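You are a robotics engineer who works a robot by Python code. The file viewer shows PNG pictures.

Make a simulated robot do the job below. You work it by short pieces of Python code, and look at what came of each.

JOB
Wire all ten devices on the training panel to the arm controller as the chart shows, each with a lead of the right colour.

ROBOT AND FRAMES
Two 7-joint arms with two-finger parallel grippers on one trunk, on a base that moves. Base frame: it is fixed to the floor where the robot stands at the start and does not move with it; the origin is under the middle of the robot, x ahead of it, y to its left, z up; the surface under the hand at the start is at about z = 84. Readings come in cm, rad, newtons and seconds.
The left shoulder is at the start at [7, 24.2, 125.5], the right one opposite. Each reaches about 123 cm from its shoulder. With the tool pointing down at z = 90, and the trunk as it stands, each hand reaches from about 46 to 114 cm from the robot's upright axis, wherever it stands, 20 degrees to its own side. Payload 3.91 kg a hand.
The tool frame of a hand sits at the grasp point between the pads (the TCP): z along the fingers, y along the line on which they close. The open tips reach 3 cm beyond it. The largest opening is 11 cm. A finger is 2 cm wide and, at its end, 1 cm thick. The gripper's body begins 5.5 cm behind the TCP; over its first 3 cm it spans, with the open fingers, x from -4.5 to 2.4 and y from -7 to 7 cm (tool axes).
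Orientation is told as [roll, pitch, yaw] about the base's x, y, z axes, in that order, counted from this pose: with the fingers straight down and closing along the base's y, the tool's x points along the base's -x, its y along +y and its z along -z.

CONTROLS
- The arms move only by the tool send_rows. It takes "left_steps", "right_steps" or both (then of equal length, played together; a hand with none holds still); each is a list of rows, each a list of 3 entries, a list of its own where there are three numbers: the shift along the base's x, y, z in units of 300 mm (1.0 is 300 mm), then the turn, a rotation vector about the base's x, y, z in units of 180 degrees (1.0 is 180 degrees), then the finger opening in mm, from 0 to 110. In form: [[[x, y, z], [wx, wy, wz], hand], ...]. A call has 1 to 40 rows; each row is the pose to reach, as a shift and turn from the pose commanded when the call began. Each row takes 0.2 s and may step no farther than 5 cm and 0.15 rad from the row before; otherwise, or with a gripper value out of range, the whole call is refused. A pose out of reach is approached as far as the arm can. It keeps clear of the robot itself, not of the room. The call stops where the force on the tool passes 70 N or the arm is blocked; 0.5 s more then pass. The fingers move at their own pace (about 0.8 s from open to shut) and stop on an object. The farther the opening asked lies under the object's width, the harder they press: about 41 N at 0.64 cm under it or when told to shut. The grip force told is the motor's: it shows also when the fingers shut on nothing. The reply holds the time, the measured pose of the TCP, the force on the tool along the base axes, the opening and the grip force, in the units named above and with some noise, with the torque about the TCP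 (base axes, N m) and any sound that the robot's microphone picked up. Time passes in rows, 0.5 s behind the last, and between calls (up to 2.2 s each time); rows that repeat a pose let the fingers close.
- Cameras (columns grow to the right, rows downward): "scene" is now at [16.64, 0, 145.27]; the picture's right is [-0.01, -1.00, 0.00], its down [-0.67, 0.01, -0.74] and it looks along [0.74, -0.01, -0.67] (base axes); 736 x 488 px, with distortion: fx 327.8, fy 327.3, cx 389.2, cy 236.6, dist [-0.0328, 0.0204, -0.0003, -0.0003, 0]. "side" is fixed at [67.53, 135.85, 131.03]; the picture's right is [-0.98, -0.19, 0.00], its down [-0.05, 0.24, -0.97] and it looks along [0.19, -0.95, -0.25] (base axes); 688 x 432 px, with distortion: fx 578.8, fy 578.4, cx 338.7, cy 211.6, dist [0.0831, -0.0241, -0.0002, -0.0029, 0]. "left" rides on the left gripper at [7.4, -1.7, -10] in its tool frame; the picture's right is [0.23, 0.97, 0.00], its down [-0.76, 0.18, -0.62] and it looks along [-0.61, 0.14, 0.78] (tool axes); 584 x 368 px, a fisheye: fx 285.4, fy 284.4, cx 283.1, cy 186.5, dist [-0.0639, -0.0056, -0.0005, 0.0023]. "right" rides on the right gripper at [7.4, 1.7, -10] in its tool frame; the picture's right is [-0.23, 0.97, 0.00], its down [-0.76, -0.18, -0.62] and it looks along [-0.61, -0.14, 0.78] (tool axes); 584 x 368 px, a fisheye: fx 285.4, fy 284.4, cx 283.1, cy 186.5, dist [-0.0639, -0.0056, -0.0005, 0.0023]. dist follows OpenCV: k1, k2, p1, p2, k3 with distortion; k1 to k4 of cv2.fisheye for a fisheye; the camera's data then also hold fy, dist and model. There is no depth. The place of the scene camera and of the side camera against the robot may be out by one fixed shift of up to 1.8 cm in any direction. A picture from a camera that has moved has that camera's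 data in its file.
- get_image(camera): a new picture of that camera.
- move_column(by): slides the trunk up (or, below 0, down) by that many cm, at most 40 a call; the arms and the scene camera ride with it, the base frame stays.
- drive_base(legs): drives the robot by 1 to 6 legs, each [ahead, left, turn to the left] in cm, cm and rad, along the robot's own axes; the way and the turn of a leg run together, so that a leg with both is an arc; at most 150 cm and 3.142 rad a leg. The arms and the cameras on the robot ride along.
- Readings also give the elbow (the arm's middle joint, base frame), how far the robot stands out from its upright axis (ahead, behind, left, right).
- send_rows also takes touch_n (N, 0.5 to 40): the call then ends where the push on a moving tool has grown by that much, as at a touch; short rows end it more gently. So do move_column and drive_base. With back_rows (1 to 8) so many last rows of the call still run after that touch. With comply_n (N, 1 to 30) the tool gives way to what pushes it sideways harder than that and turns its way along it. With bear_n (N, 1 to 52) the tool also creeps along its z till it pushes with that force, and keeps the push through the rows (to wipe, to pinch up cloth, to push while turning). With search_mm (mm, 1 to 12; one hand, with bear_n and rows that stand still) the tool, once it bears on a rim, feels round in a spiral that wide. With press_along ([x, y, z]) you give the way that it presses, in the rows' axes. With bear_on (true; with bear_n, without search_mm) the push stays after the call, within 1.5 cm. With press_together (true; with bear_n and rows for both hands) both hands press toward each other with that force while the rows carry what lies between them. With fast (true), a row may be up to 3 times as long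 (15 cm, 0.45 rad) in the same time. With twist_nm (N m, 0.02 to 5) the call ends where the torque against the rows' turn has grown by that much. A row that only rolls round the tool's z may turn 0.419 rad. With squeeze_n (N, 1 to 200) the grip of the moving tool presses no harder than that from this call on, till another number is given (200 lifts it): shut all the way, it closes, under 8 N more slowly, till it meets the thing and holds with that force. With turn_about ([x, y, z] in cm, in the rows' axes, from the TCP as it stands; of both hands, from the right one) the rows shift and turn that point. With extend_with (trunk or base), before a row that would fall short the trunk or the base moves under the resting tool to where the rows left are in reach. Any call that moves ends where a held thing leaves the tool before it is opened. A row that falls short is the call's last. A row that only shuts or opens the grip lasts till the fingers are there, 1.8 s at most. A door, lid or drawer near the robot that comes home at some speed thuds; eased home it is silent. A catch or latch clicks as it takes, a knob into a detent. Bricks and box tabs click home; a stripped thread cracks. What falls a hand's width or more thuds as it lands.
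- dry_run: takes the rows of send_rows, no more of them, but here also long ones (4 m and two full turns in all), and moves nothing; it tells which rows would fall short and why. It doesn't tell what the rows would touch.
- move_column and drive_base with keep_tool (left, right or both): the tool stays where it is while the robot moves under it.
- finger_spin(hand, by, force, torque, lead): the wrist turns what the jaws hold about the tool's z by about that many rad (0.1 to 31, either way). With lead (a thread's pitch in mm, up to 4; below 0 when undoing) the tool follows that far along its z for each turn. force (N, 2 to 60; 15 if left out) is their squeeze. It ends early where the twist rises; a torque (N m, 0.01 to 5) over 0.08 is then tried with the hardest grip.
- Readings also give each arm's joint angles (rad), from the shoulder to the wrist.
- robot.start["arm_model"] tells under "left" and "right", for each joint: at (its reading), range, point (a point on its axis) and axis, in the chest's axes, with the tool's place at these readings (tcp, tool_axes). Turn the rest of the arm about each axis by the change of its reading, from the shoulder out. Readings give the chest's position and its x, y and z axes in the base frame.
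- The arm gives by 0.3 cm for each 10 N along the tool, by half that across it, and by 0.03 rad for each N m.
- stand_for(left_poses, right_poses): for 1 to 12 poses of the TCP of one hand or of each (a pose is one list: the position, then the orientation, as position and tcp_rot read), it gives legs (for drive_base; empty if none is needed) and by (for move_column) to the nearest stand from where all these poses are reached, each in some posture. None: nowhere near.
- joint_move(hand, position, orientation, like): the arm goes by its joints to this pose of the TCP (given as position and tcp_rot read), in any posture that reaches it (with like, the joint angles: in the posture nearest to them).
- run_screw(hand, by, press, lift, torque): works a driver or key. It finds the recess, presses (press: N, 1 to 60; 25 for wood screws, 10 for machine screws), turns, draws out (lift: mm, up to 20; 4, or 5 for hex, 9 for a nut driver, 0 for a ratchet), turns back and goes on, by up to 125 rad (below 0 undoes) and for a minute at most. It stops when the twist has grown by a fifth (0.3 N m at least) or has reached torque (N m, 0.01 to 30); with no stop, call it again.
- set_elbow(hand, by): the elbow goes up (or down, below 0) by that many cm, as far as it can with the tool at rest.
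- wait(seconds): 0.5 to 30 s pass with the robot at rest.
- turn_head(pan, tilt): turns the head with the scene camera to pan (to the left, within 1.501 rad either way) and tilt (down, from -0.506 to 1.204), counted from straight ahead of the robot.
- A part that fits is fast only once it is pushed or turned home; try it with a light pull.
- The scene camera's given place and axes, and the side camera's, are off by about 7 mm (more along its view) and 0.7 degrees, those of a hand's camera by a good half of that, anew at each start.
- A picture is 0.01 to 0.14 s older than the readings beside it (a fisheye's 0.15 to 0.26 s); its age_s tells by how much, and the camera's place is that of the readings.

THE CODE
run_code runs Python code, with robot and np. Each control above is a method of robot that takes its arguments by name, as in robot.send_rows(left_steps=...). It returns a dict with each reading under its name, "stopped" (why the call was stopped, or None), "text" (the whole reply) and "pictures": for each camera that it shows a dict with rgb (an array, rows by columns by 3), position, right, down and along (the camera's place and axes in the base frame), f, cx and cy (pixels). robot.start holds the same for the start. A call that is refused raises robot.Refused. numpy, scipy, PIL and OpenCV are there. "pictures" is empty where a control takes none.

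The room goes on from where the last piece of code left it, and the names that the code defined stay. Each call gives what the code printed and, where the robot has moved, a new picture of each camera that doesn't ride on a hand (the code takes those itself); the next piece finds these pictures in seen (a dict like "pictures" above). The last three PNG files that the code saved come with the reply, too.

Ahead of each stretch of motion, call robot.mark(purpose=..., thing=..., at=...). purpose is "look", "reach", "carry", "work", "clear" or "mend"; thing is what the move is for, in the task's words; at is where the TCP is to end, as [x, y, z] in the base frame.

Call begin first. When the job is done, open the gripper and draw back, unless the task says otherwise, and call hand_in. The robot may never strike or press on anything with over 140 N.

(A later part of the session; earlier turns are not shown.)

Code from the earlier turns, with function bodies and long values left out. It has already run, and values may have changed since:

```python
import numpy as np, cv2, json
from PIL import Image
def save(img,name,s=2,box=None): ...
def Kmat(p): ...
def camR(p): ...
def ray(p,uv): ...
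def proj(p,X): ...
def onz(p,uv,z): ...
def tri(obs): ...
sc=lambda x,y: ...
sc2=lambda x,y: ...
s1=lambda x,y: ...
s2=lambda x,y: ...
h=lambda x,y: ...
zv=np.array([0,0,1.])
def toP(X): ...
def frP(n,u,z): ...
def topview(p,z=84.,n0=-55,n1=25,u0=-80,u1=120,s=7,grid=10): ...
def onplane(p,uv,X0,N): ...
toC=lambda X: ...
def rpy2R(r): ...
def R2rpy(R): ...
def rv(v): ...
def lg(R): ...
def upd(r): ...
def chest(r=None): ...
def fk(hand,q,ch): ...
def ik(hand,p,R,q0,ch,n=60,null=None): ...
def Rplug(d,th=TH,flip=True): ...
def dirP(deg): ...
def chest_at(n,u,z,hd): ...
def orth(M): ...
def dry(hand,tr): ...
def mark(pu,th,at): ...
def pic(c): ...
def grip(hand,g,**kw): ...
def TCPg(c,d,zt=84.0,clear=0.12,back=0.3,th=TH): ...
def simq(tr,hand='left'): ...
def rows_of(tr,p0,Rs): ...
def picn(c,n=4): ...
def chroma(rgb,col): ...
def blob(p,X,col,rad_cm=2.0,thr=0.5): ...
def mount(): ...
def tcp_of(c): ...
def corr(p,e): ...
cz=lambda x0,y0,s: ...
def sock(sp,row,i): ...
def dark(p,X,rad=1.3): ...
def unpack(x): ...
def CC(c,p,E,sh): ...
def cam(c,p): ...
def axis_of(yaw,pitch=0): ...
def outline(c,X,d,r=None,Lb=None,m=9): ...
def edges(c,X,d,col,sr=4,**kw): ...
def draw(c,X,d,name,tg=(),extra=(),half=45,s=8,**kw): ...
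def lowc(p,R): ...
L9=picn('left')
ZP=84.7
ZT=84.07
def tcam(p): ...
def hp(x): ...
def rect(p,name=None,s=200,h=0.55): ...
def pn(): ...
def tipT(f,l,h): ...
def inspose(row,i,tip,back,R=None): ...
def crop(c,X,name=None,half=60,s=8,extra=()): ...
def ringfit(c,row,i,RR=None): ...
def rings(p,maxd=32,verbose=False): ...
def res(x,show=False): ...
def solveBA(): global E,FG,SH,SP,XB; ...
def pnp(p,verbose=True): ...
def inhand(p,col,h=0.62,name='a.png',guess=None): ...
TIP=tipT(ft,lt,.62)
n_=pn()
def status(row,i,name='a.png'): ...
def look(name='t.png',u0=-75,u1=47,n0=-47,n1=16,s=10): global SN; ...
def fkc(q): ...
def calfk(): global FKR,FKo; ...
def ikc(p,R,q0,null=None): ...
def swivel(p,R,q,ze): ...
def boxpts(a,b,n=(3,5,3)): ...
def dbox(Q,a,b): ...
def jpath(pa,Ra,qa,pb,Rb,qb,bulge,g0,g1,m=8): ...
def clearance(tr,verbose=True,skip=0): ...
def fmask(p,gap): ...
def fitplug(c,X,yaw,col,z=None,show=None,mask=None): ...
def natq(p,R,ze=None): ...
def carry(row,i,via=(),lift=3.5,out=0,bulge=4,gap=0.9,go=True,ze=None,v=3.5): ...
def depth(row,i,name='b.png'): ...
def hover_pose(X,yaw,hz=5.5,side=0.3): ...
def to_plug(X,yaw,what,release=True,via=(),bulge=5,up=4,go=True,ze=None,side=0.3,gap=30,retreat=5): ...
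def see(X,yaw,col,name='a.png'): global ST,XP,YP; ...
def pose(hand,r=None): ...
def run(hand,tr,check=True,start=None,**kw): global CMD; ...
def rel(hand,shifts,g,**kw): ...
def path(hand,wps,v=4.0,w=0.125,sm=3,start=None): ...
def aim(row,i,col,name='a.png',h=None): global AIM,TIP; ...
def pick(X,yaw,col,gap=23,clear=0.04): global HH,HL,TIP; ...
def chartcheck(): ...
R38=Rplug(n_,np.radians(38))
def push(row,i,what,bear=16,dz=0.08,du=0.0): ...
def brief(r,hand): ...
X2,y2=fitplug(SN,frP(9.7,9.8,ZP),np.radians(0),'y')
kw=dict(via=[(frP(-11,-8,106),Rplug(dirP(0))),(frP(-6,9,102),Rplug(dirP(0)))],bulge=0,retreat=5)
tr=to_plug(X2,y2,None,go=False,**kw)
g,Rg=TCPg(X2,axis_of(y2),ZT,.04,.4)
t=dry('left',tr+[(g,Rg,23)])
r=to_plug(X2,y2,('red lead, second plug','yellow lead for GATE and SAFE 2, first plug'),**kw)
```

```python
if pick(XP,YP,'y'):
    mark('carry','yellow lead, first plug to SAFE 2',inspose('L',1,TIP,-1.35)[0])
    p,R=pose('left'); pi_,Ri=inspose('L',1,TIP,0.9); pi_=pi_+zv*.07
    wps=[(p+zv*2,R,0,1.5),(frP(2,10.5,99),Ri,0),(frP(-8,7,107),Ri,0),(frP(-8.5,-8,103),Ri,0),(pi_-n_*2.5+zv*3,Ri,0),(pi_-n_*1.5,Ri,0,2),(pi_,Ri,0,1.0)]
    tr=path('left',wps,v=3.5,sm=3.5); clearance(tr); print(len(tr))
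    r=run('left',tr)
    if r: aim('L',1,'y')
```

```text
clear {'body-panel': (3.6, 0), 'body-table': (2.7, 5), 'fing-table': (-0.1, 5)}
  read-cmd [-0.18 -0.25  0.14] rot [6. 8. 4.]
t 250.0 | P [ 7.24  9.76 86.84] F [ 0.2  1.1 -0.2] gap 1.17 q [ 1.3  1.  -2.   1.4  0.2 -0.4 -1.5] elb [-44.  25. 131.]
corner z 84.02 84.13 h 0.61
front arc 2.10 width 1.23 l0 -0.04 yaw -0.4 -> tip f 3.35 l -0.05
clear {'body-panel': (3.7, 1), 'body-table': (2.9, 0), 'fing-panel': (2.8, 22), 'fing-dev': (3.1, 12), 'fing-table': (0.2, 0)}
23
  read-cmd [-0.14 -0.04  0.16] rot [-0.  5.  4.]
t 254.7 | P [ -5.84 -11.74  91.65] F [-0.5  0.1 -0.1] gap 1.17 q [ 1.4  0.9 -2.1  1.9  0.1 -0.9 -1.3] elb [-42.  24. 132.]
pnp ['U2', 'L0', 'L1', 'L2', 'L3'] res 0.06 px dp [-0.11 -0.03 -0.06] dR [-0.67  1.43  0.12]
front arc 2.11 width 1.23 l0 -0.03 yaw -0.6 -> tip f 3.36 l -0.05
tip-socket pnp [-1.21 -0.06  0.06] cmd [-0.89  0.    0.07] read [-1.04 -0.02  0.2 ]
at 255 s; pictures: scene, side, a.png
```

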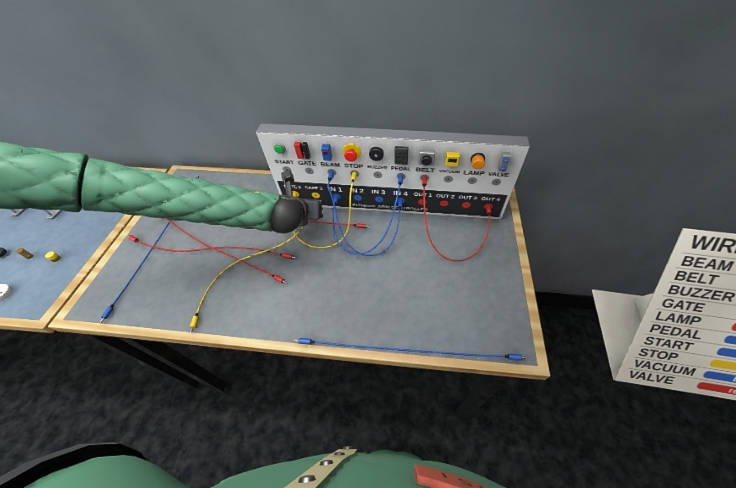

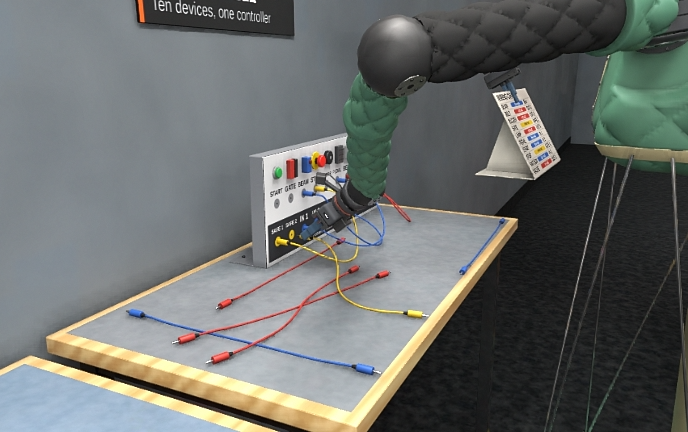

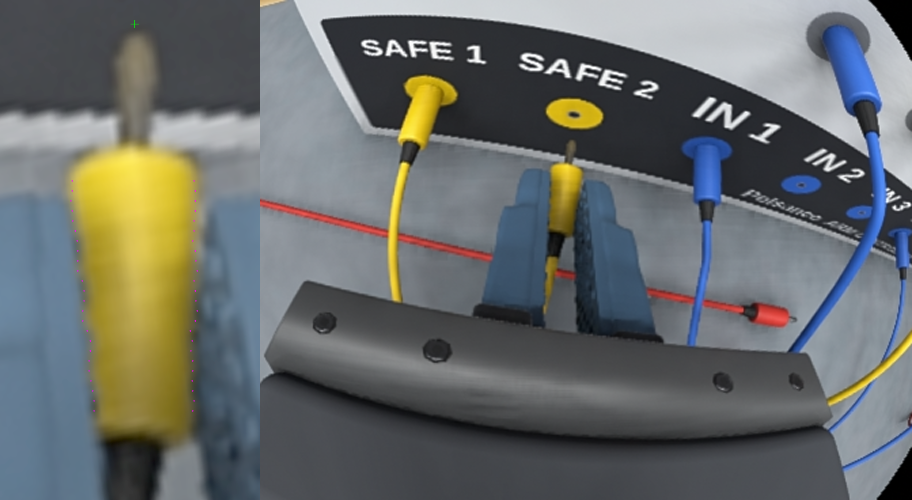

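```python
r=push('L',1,'yellow lead, push the plug into SAFE 2')
look('a.png',s=9)
```

```text
read-cmd [-0.13 -0.11  0.14] rot [1. 5. 4.]
t 255.4 | P [ -5.14 -11.78  91.65] F [-0.7 -0.1 -0.7] gap 1.17 q [ 1.4  0.9 -2.1  1.9  0.1 -0.9 -1.3] elb [-41.  24. 133.]
  read-cmd [0. 0. 0.] rot [0. 0. 0.]
t 259.6 | P [ -3.23 -11.81  91.87] F [-2.5  1.5 -0.2] gap 1.17 q [ 1.4  0.9 -2.1  1.9  0.2 -0.9 -1.4] elb [-40.  23. 133.]
   >> the left tool went since the first touch: [0.95, -0.31, 0.13]
   >> heard: snap
   >> stopped in row 2 (left hand): it sank and bears again, or is held from two sides
tip-socket [1.47 0.01 0.06] 6
  read-cmd [0. 0. 0.] rot [0. 0. 0.]
t 261.3 | P [ -3.23 -11.8   91.87] F [ 0.2  0.1 -2.4] gap 1.17 q [ 1.4  0.9 -2.1  1.9  0.2 -0.9 -1.4] elb [-40.  23. 133.]
   >> stopped in row 6 (left hand): the force on the tool changed by as much as was asked
tip-socket [1.47 0.01 0.06] 6
HOLDS [('L', 0), ('U', 3), ('L', 5), ('U', 2), ('L', 2), ('U', 5), ('L', 9), ('U', 6), ('L', 1)]
at 261 s; pictures: scene, side, b.png, a.png
```

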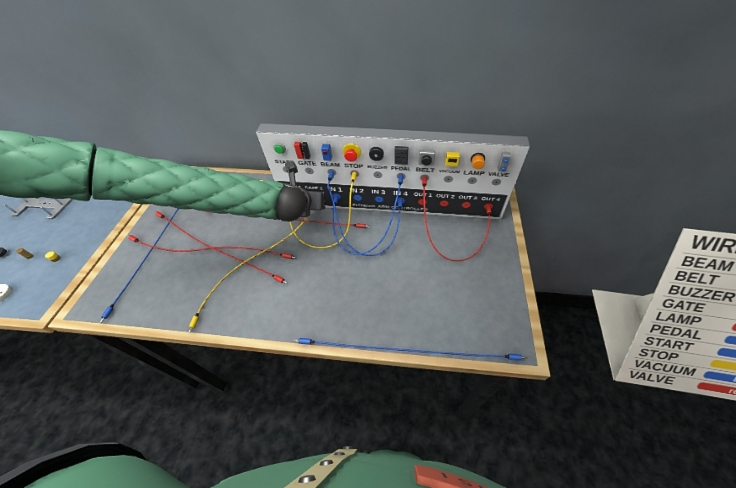

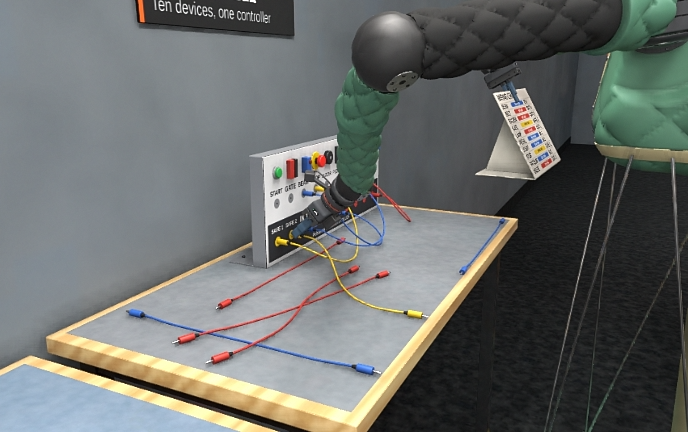

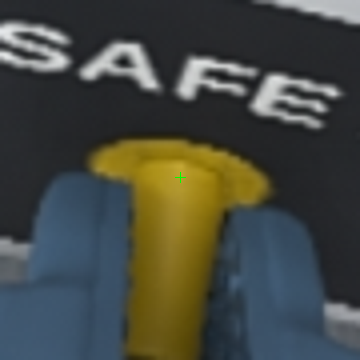

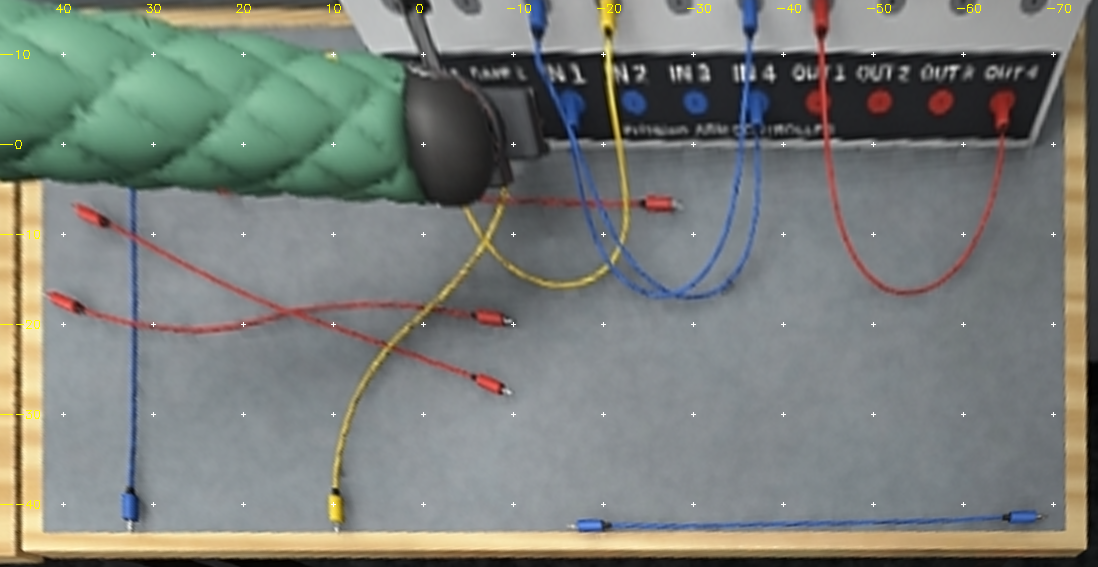

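```python
X2,y2=fitplug(SN,frP(-40.3,9.7,ZP),np.radians(181),'y')
kw=dict(via=[(frP(-24,2,99),Rplug(dirP(85),np.radians(40)))],bulge=0,retreat=7,ze=135,up=2)
tr=to_plug(X2,y2,None,go=False,**kw)
g,Rg=TCPg(X2,axis_of(y2),ZT,.04,.4); t=dry('left',tr+[(g,Rg,23)]); print(t)
if t=='every row is in reach':
    r=to_plug(X2,y2,('yellow lead, first plug','yellow lead for GATE and SAFE 2, second plug'),**kw)
    if isinstance(r,dict): see(X2,y2,'y')
```

```text
plug [-40.49   9.78  84.7 ] yaw 182.0 r 0.600 L 2.60 n 31 med 0.05
clear {}
36 qb [ 1.32  1.3  -1.96  1.89  1.81 -1.7   0.6 ] every row is in reach
NOT RUN
every row is in reach
clear {}
36 qb [ 1.32  1.3  -1.96  1.89  1.81 -1.7   0.6 ] every row is in reach
t 262.1 | P [ -3.28 -11.7   91.85] F [ 0.9  0.4 -0.3] gap 2.85 q [ 1.4  0.9 -2.1  1.9  0.2 -0.9 -1.4] elb [-40.  23. 133.]
  read-cmd [-0.07  0.18 -0.13] rot [ 9.  3. -8.]
t 269.3 | P [-38.5    9.73  92.18] F [ 0.5 -0.5  0. ] gap 2.89 q [ 1.1  1.3 -1.8  1.9  1.8 -1.7  0.6] elb [-59.  33. 132.]
pnp [] res nan px dp [-0. -0.  0.] dR [-0.  0.  0.]
plug [-40.35   9.69  84.7 ] yaw 181.8 r 0.601 L 2.56 n 31 med 0.17
at 269 s; pictures: scene, side, a.png
```

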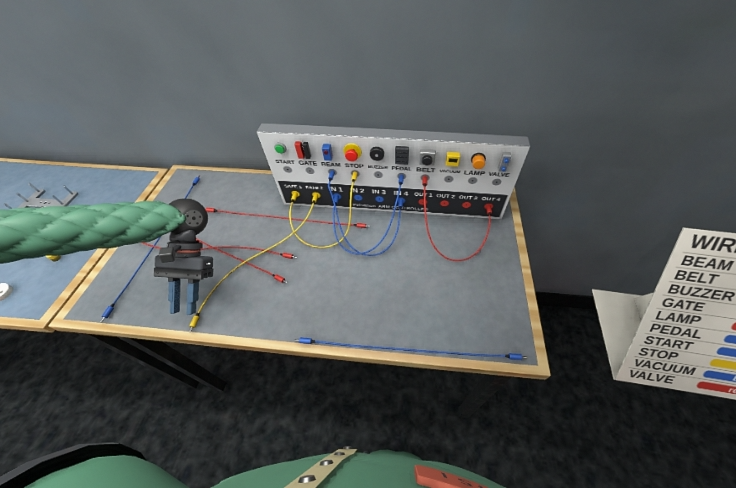

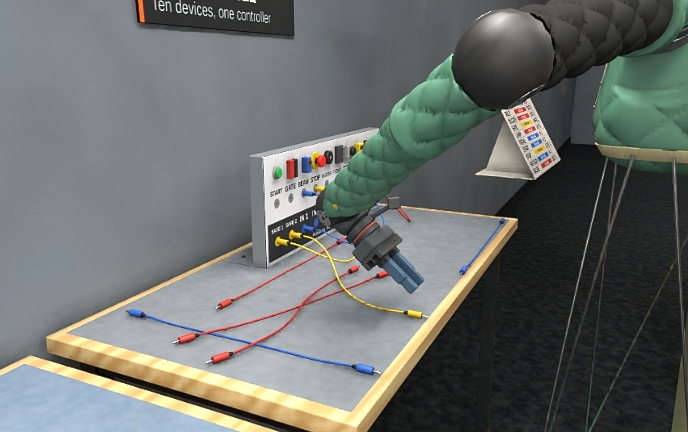

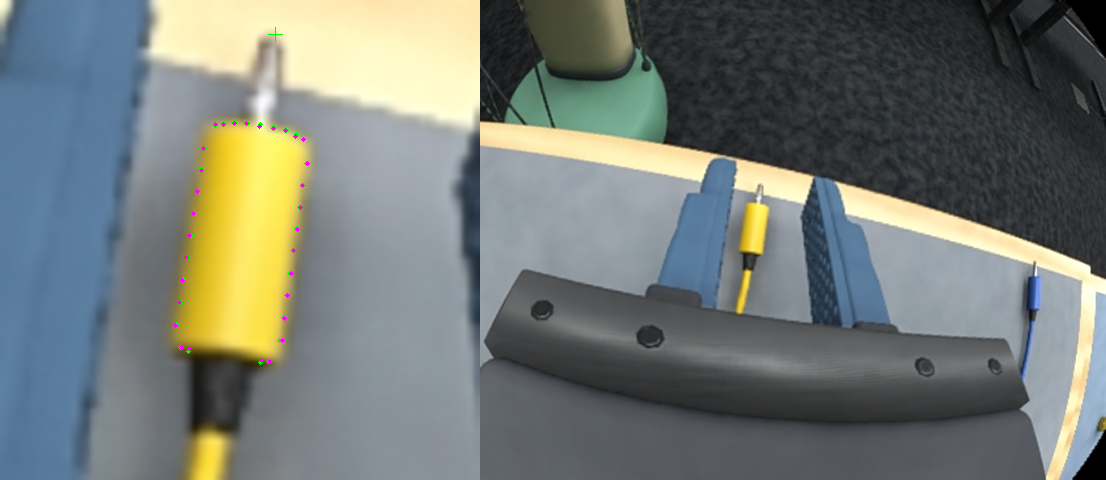

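```python
if pick((XP+X2)/2,YP,'y'):
    mark('carry','yellow lead, second plug to GATE',inspose('U',1,TIP,-1.35)[0])
    r=carry('U',1,via=[(frP(-22,5,99),Rplug(dirP(90),np.radians(45)))],lift=3,bulge=1,ze=136)
    if r: aim('U',1,'y')
```

```text
clear {'body-table': (2.9, 5), 'fing-table': (0.1, 5)}
  read-cmd [ 0.08  0.14 -0.01] rot [ 1.  0. -3.]
t 272.0 | P [-38.28   9.88  86.9 ] F [-0.3  0.3  1. ] gap 1.11 q [ 1.1  1.2 -1.8  1.8  1.7 -1.7  0.6] elb [-57.  33. 130.]
corner z 84.18 84.21 h 0.53
front arc 1.99 width 1.17 l0 -0.01 yaw -0.4 -> tip f 3.24 l -0.03
clear {'body-table': (3.1, 0), 'fing-panel': (2.7, 34), 'fing-dev': (3.3, 34), 'fing-table': (0.3, 0)}
35 qb [ 1.48  1.02 -2.03  2.07  0.24 -0.96 -1.47]
  read-cmd [ 0.09  0.03 -0.34] rot [-4.  1.  1.]
t 279.3 | P [ -5.51 -11.7  100.64] F [-0.1  0.1  0.2] gap 1.11 q [ 1.5  1.  -2.1  2.   0.3 -0.9 -1.4] elb [-44.  26. 137.]
pnp ['U0', 'U1', 'U2', 'U3', 'U4', 'U5', 'L0', 'L2'] res 0.10 px dp [ 0.05 -0.13  0.02] dR [-0.12  0.79 -0.75]
front arc 1.96 width 1.15 l0 -0.01 yaw -0.1 -> tip f 3.21 l -0.02
tip-socket pnp [-0.93  0.01 -0.25] cmd [-0.93  0.01  0.  ] read [-0.84  0.03 -0.34]
at 279 s; pictures: scene, side, a.png
```

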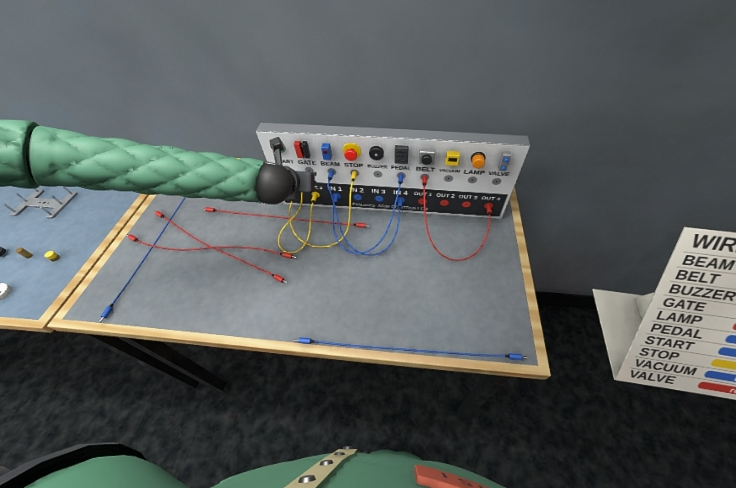

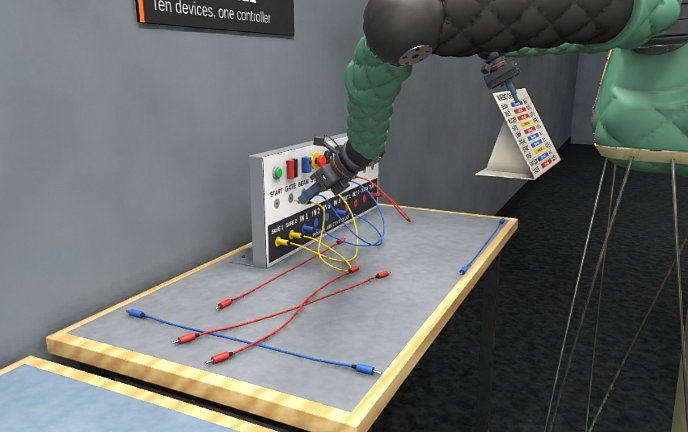

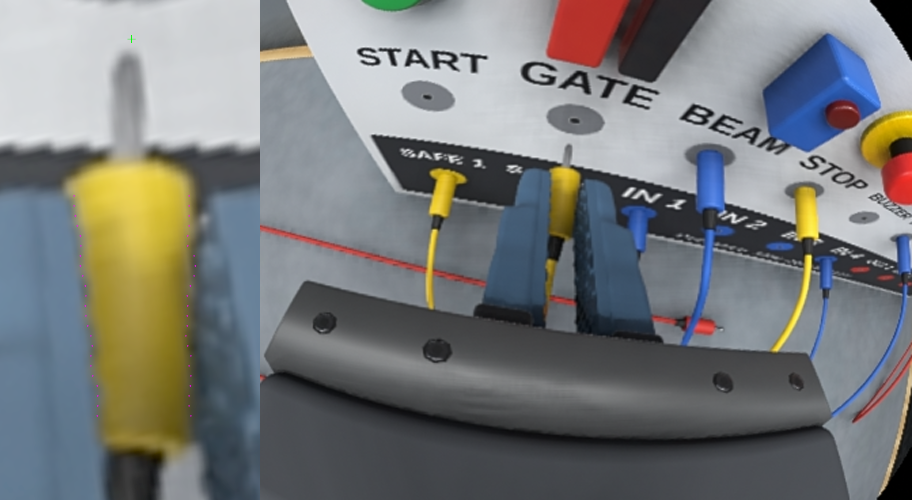

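```python
r=push('U',1,'yellow lead, push the plug into GATE')
look('a.png',s=9); chartcheck()
```

```text
read-cmd [ 0.15  0.   -0.17] rot [-5.  1.  3.]
t 280.0 | P [ -4.87 -11.74 101.02] F [ 0.4 -0.3  0.3] gap 1.11 q [ 1.5  1.  -2.1  2.   0.3 -0.9 -1.4] elb [-44.  26. 137.]
  read-cmd [0. 0. 0.] rot [0. 0. 0.]
t 286.2 | P [ -2.99 -11.62 101.51] F [-3.   1.2  1.7] gap 1.15 q [ 1.6  1.  -2.1  2.   0.4 -0.9 -1.5] elb [-43.  25. 139.]
   >> the left tool went since the first touch: [1.49, -0.35, 0.38]
   >> heard: snap
   >> stopped in row 2 (left hand): it sank and bears again, or is held from two sides
tip-socket [ 1.45 -0.01  0.06] 5
  read-cmd [0. 0. 0.] rot [0. 0. 0.]
t 287.8 | P [ -3.   -11.61 101.5 ] F [-0.3  1.   1.9] gap 1.15 q [ 1.6  1.  -2.1  2.   0.4 -0.9 -1.5] elb [-43.  25. 138.]
   >> stopped in row 5 (left hand): the force on the tool changed by as much as was asked
tip-socket [ 1.44 -0.01  0.06] 4
HOLDS [('L', 0), ('U', 3), ('L', 5), ('U', 2), ('L', 2), ('U', 5), ('L', 9), ('U', 6), ('L', 1), ('U', 1)]
chart shift px [(0.0, 0.0, 1.0), (0.0, 0.0, 1.0), (0.0, 0.0, 1.0)] gap 0.27
at 288 s; pictures: scene, side, b.png, a.png
```

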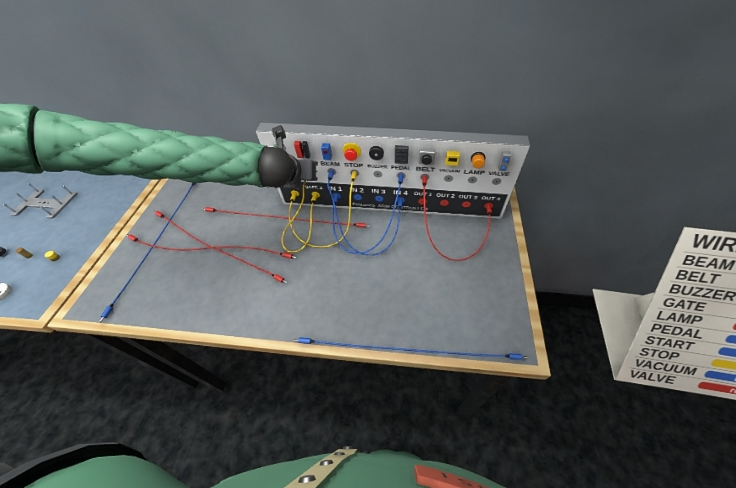

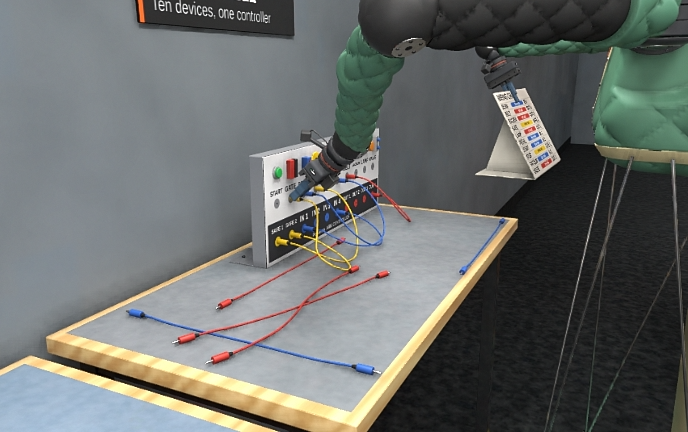

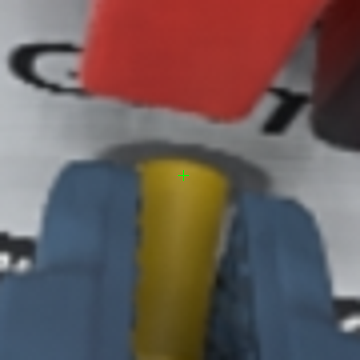

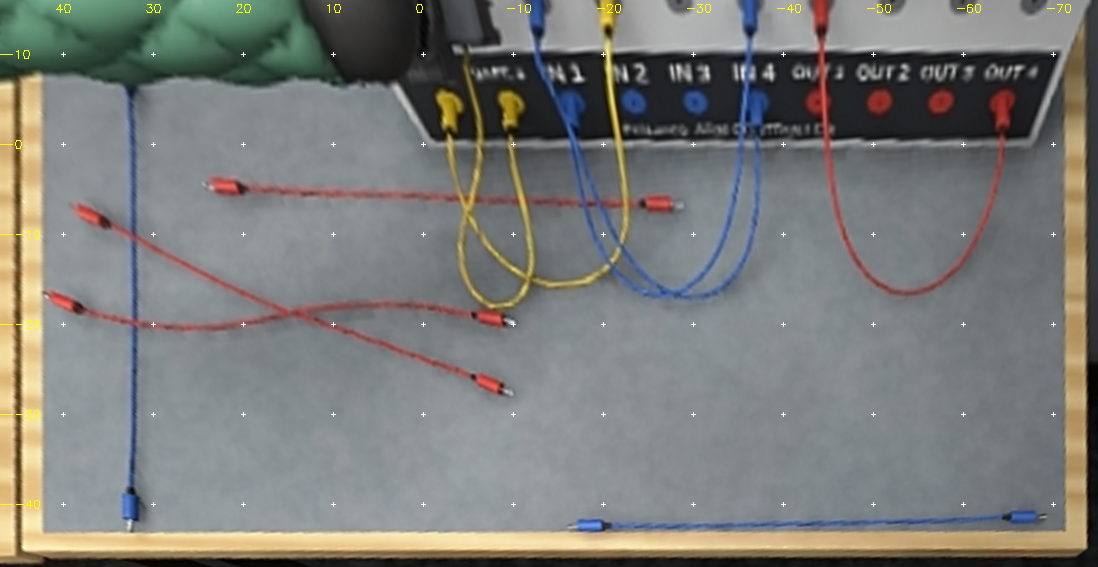

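```python
Dn=picn('side',8); a=np.array(Image.fromarray(Dn['rgb']).crop((270,275,350,325)).resize((800,500),Image.BICUBIC))
b=np.array(Image.fromarray(L9['rgb']).crop((150,0,210,37)).resize((800,500),Image.BICUBIC))
Image.fromarray(np.hstack([a,b])).save('a.png')
```

```text
at 288 s; pictures: a.png
```

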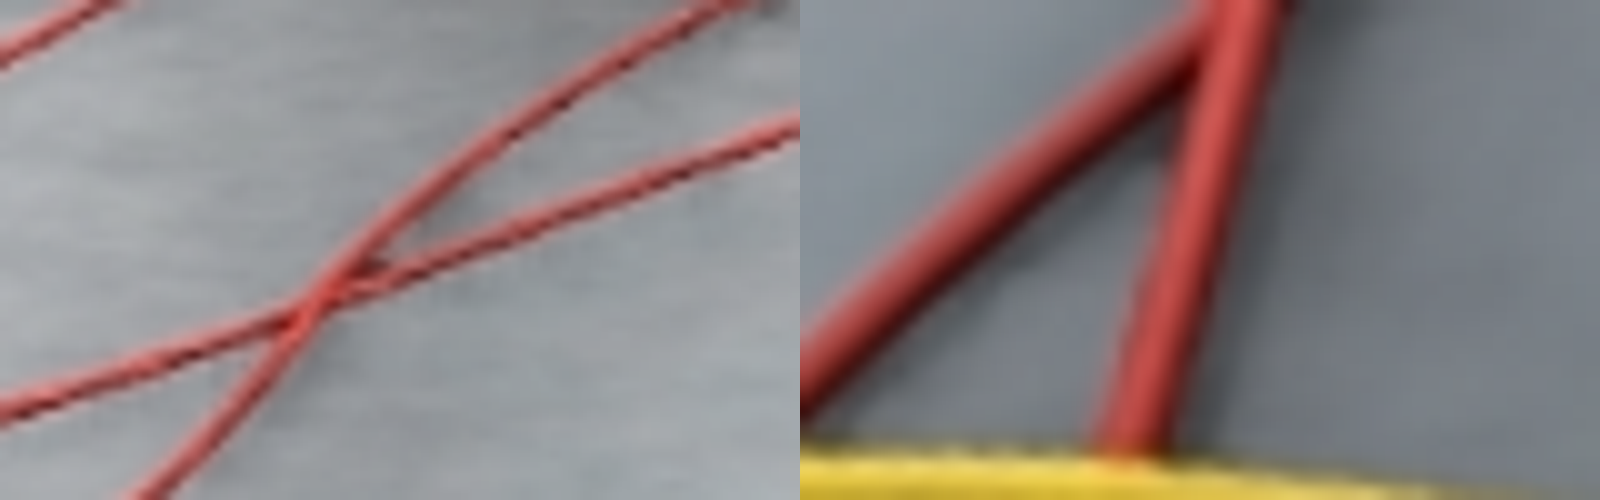

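```python
X2,y2=fitplug(SN,frP(-17.3,39.8,ZP),np.radians(70),'r')
kw=dict(bulge=2,retreat=5)
r=to_plug(X2,y2,('yellow lead, second plug','red lead for VALVE and OUT 3, first plug'),**kw)
if isinstance(r,dict): see(X2,y2,'r')
```

```text
plug [-17.57  39.84  84.7 ] yaw 60.7 r 0.600 L 2.59 n 31 med 0.21
clear {'fing-dev': (3.0, 4), 'fing-plugs': (3.5, 4)}
22 qb [ 0.45  1.44 -0.96  1.75  0.36 -1.13 -1.3 ] every row is in reach
t 288.8 | P [ -2.99 -11.68 101.3 ] F [-0.1 -0.5  0. ] gap 2.85 q [ 1.6  1.  -2.1  2.   0.4 -0.9 -1.5] elb [-43.  25. 138.]
  read-cmd [-0.05  0.14 -0.26] rot [ 0.  1. -1.]
t 294.1 | P [-18.89  38.34  92.05] F [ 0.9 -0.3  0.4] gap 2.96 q [ 1.4  1.4 -2.1  1.7  0.4 -1.  -1.1] elb [-64.  35. 137.]
pnp [] res nan px dp [0. 0. 0.] dR [-0.  0.  0.]
plug [-17.64  39.79  84.7 ] yaw 66.9 r 0.601 L 2.59 n 31 med 0.19
at 294 s; pictures: scene, side, a.png
```

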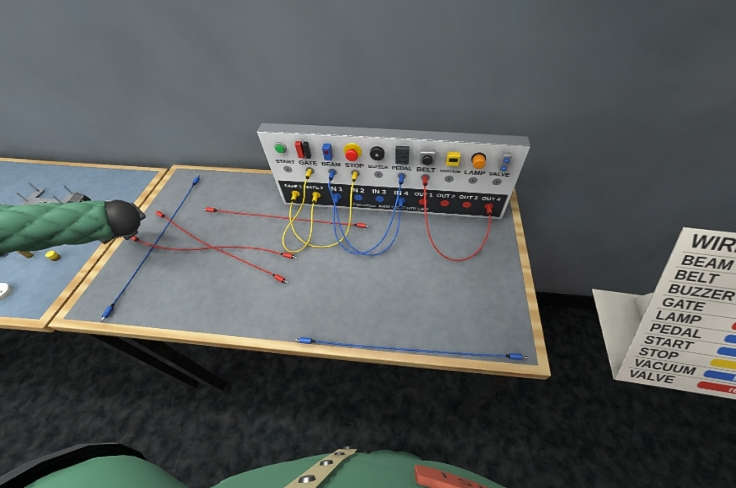

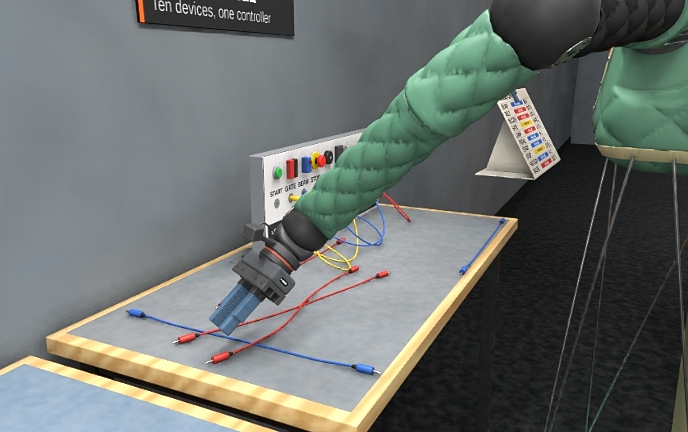

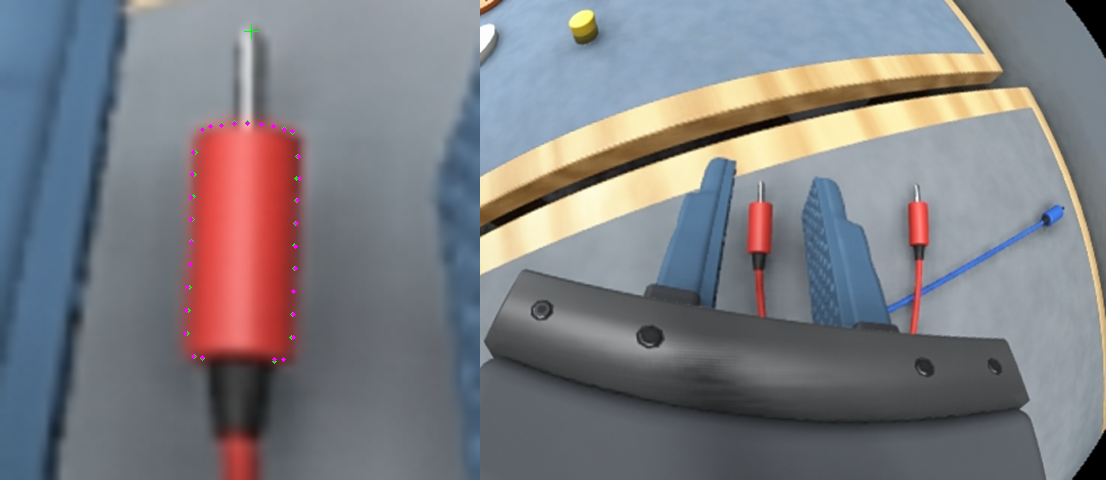

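```python
if pick(XP,YP,'r',clear=0.06):
    mark('carry','red lead, first plug to VALVE',inspose('U',9,TIP,-1.35)[0])
    p,R=pose('left')
    wps=[(p+zv*2,R,0,1.5),(frP(-20,40,100),R,0),(frP(-22,32,117),Rplug(dirP(52)),0),(frP(-21,18,129),Rplug(dirP(32),np.radians(45)),0),(frP(-20,2,133.5),Rplug(dirP(15),np.radians(42)),0)]
    tr=path('left',wps,v=3.4,sm=4); clearance(tr); print(len(tr))
    r=run('left',tr)
```

```text
clear {'body-table': (3.0, 5), 'fing-table': (0.2, 5)}
  read-cmd [-0.11  0.3  -0.14] rot [ 3. -5.  6.]
t 296.1 | P [-18.51  38.15  86.84] F [-0.1  0.7  0.4] gap 1.17 q [ 1.4  1.3 -2.1  1.6  0.4 -1.1 -0.9] elb [-59.  34. 134.]
corner z 84.03 84.15 h 0.59
front arc 2.05 width 1.21 l0 0.02 yaw 0.1 -> tip f 3.30 l 0.02
clear {'body-table': (3.2, 0), 'fing-table': (0.4, 0)}
25
  read-cmd [-0.16 -0.05 -0.13] rot [-1.  2.  4.]
t 302.2 | P [-20.16   1.95 133.37] F [-0.1  0.5 -0.5] gap 1.17 q [ 1.8  1.4 -1.7  2.4  1.  -1.4 -1.9] elb [-66.  36. 143.]
at 302 s; pictures: scene, side
```

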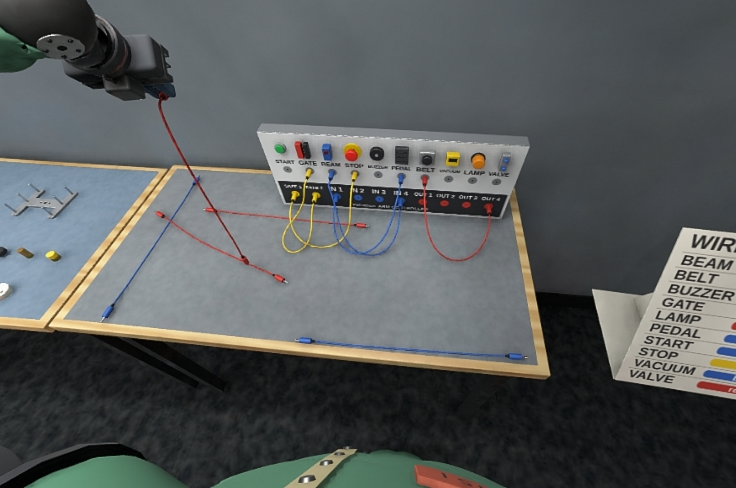

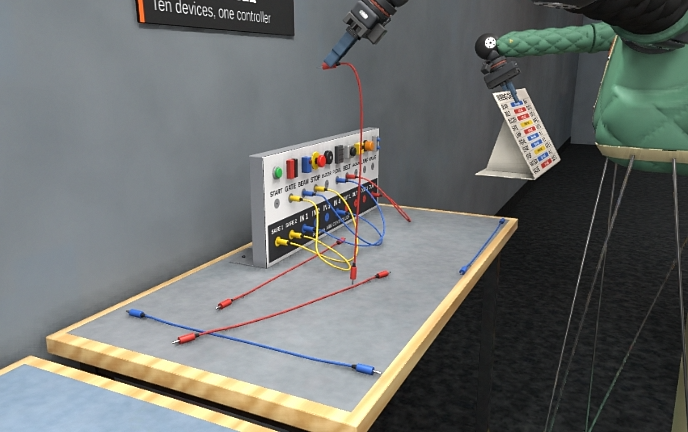

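```python
pi_,Ri=inspose('U',9,TIP,0.9); pi_=pi_+zv*0.07
wps=[(frP(-22.5,-20,131),R38,0),(frP(-24.5,-29,125.5),R38,0),(frP(-27,-46,117),Rplug(n_,np.radians(45)),0),(frP(-22,-60,107),Ri,0),(pi_-n_*6+zv*0.7,Ri,0),(pi_-n_*2,Ri,0,2),(pi_,Ri,0,1.0)]
tr=path('left',wps,v=3.7,sm=4); clearance(tr); print(len(tr))
r=run('left',tr)
if r: aim('U',9,'r')
```

```text
clear {'fing-panel': (2.7, 30), 'fing-dev': (3.3, 29)}
31
  read-cmd [-0.07  0.04 -0.19] rot [1. 1. 5.]
t 310.6 | P [ -5.67 -62.93 100.8 ] F [-0.   0.8  0.2] gap 1.17 q [ 1.4  0.1 -1.9  1.7  0.5 -1.4 -1.3] elb [-22. -16. 132.]
pnp ['U7', 'U8', 'U9', 'L6', 'L7', 'L8'] res 0.05 px dp [-0.2  -0.01  0.04] dR [-0.2  -0.64  0.7 ]
front arc 2.04 width 1.21 l0 0.01 yaw -0.5 -> tip f 3.29 l -0.00
tip-socket pnp [-1.16  0.03 -0.14] cmd [-0.91 -0.02  0.07] read [-0.99  0.04 -0.13]
at 311 s; pictures: scene, side, a.png
```

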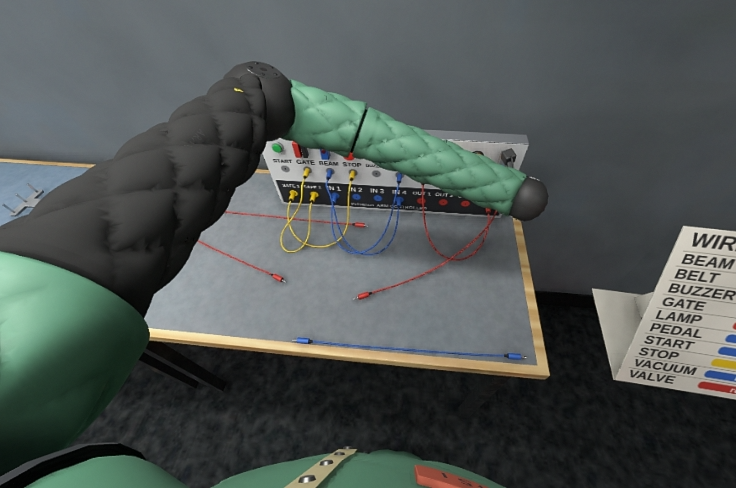

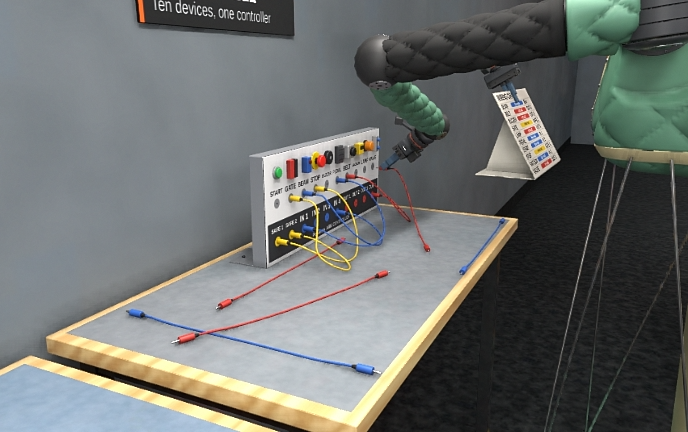

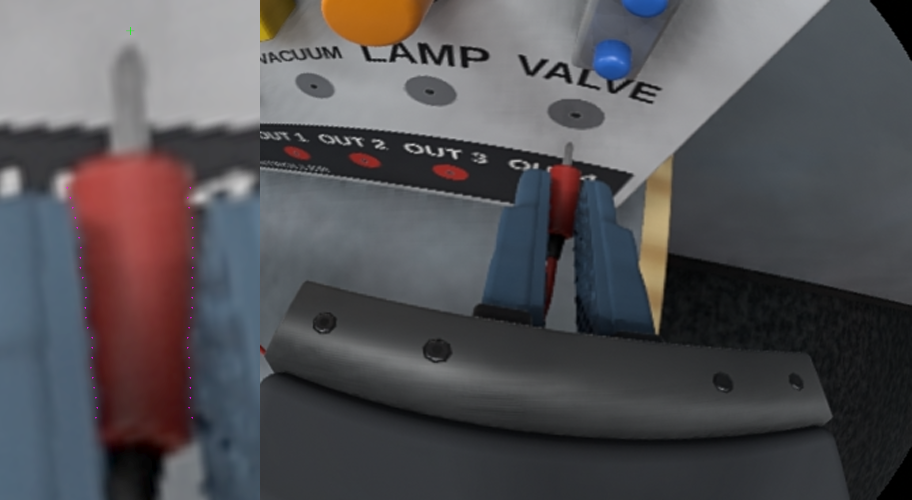

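```python
r=push('U',9,'red lead, push the plug into VALVE',dz=0.17)
look('a.png',s=9)
```

```text
read-cmd [ 0.07  0.05 -0.1 ] rot [1. 1. 5.]
t 311.3 | P [ -4.84 -62.93 101.1 ] F [ 0.3  1.1 -0.1] gap 1.16 q [ 1.4  0.1 -1.9  1.6  0.5 -1.4 -1.3] elb [-22. -16. 132.]
  read-cmd [-0. -0.  0.] rot [0. 0. 0.]
t 316.6 | P [ -3.13 -62.85 101.37] F [-3.9 -1.   0. ] gap 1.17 q [ 1.4  0.1 -1.9  1.6  0.6 -1.3 -1.3] elb [-22. -15. 132.]
   >> the left tool went since the first touch: [0.71, -0.2, 0.18]
   >> heard: snap
   >> stopped in row 2 (left hand): it sank and bears again, or is held from two sides
tip-socket [1.46 0.05 0.06] 1
  read-cmd [-0.  0.  0.] rot [0. 0. 0.]
t 318.5 | P [ -3.15 -62.85 101.35] F [-1.1  1.3 -1.3] gap 1.17 q [ 1.4  0.1 -1.9  1.6  0.6 -1.3 -1.3] elb [-22. -15. 132.]
   >> stopped in row 7 (left hand): the force on the tool changed by as much as was asked
tip-socket [1.41 0.01 0.17] 5
HOLDS [('L', 0), ('U', 3), ('L', 5), ('U', 2), ('L', 2), ('U', 5), ('L', 9), ('U', 6), ('L', 1), ('U', 1), ('U', 9)]
at 319 s; pictures: scene, side, b.png, a.png
```

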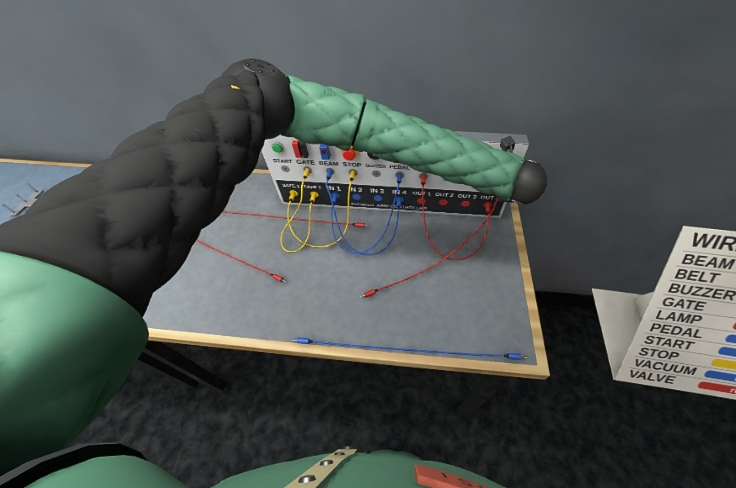

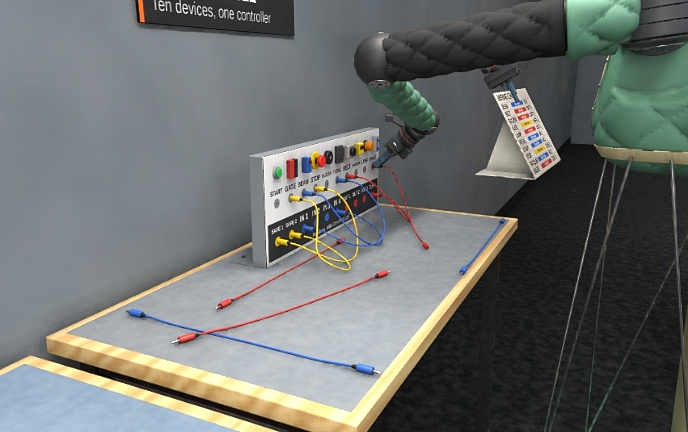

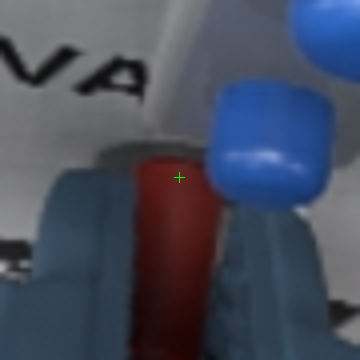

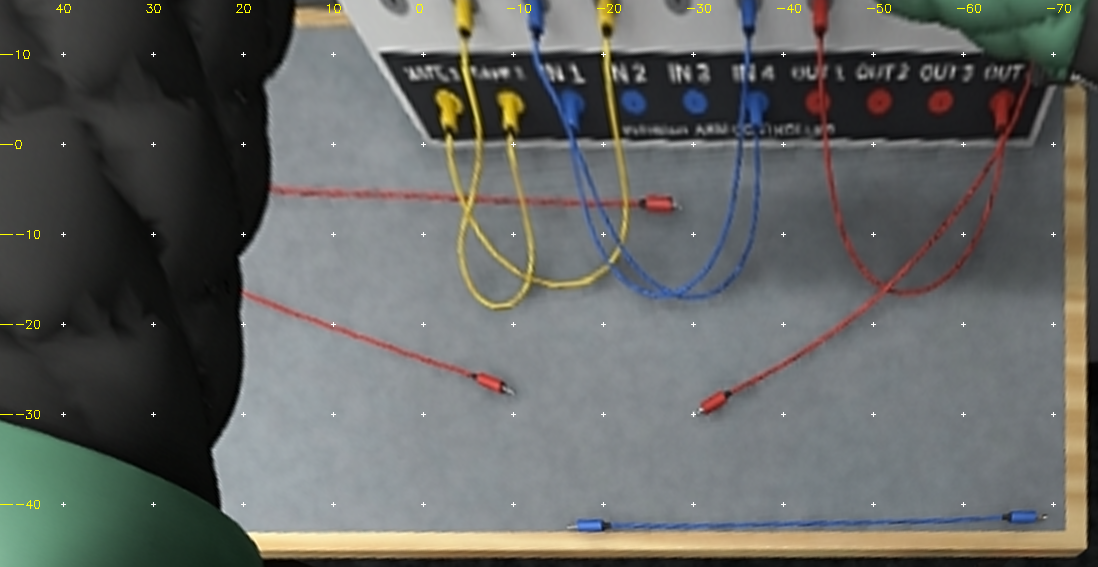

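```python
X2,y2=fitplug(SN,frP(-28.7,-32.1,ZP),np.radians(123),'r')
kw=dict(via=[(frP(-22,-50,103),Rplug(dirP(45),np.radians(45)))],bulge=1,retreat=5,ze=138,up=3)
def go_plug(X2,y2,what,col,**kw):
    tr=to_plug(X2,y2,None,go=False,**kw)
    g,Rg=TCPg(X2,axis_of(y2),ZT,.04,.4); t=dry('left',tr+[(g,Rg,23)])
    if t!='every row is in reach': print(t); return
    r=to_plug(X2,y2,what,**kw)
    if isinstance(r,dict): see(X2,y2,col)
go_plug(X2,y2,('red lead, first plug','red lead for VALVE and OUT 3, second plug'),'r',**kw)
```

```text
plug [-28.64 -32.22  84.7 ] yaw 122.4 r 0.600 L 2.61 n 31 med 0.02
clear {'fing-dev': (3.6, 4)}
27 qb [ 1.57  0.27 -2.21  1.82  1.83 -1.71  0.49] every row is in reach
NOT RUN
clear {'fing-dev': (3.6, 4)}
27 qb [ 1.57  0.27 -2.21  1.82  1.83 -1.71  0.49] every row is in reach
t 320.0 | P [ -3.15 -62.89 101.52] F [ 1.4  0.3 -0.3] gap 2.84 q [ 1.4  0.1 -1.9  1.6  0.6 -1.3 -1.3] elb [-22. -16. 133.]
  read-cmd [ 0.15 -0.13  0.15] rot [-2. -7.  1.]
t 325.7 | P [-27.64 -34.25  92.46] F [-0.9 -0.8  0.8] gap 2.95 q [ 1.4  0.3 -2.1  1.8  1.7 -1.8  0.5] elb [-24.  -3. 131.]
pnp [] res nan px dp [0. 0. 0.] dR [0. 0. 0.]
plug [-28.57 -32.19  84.7 ] yaw 121.3 r 0.601 L 2.58 n 31 med 0.21
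at 326 s; pictures: scene, side, a.png
```

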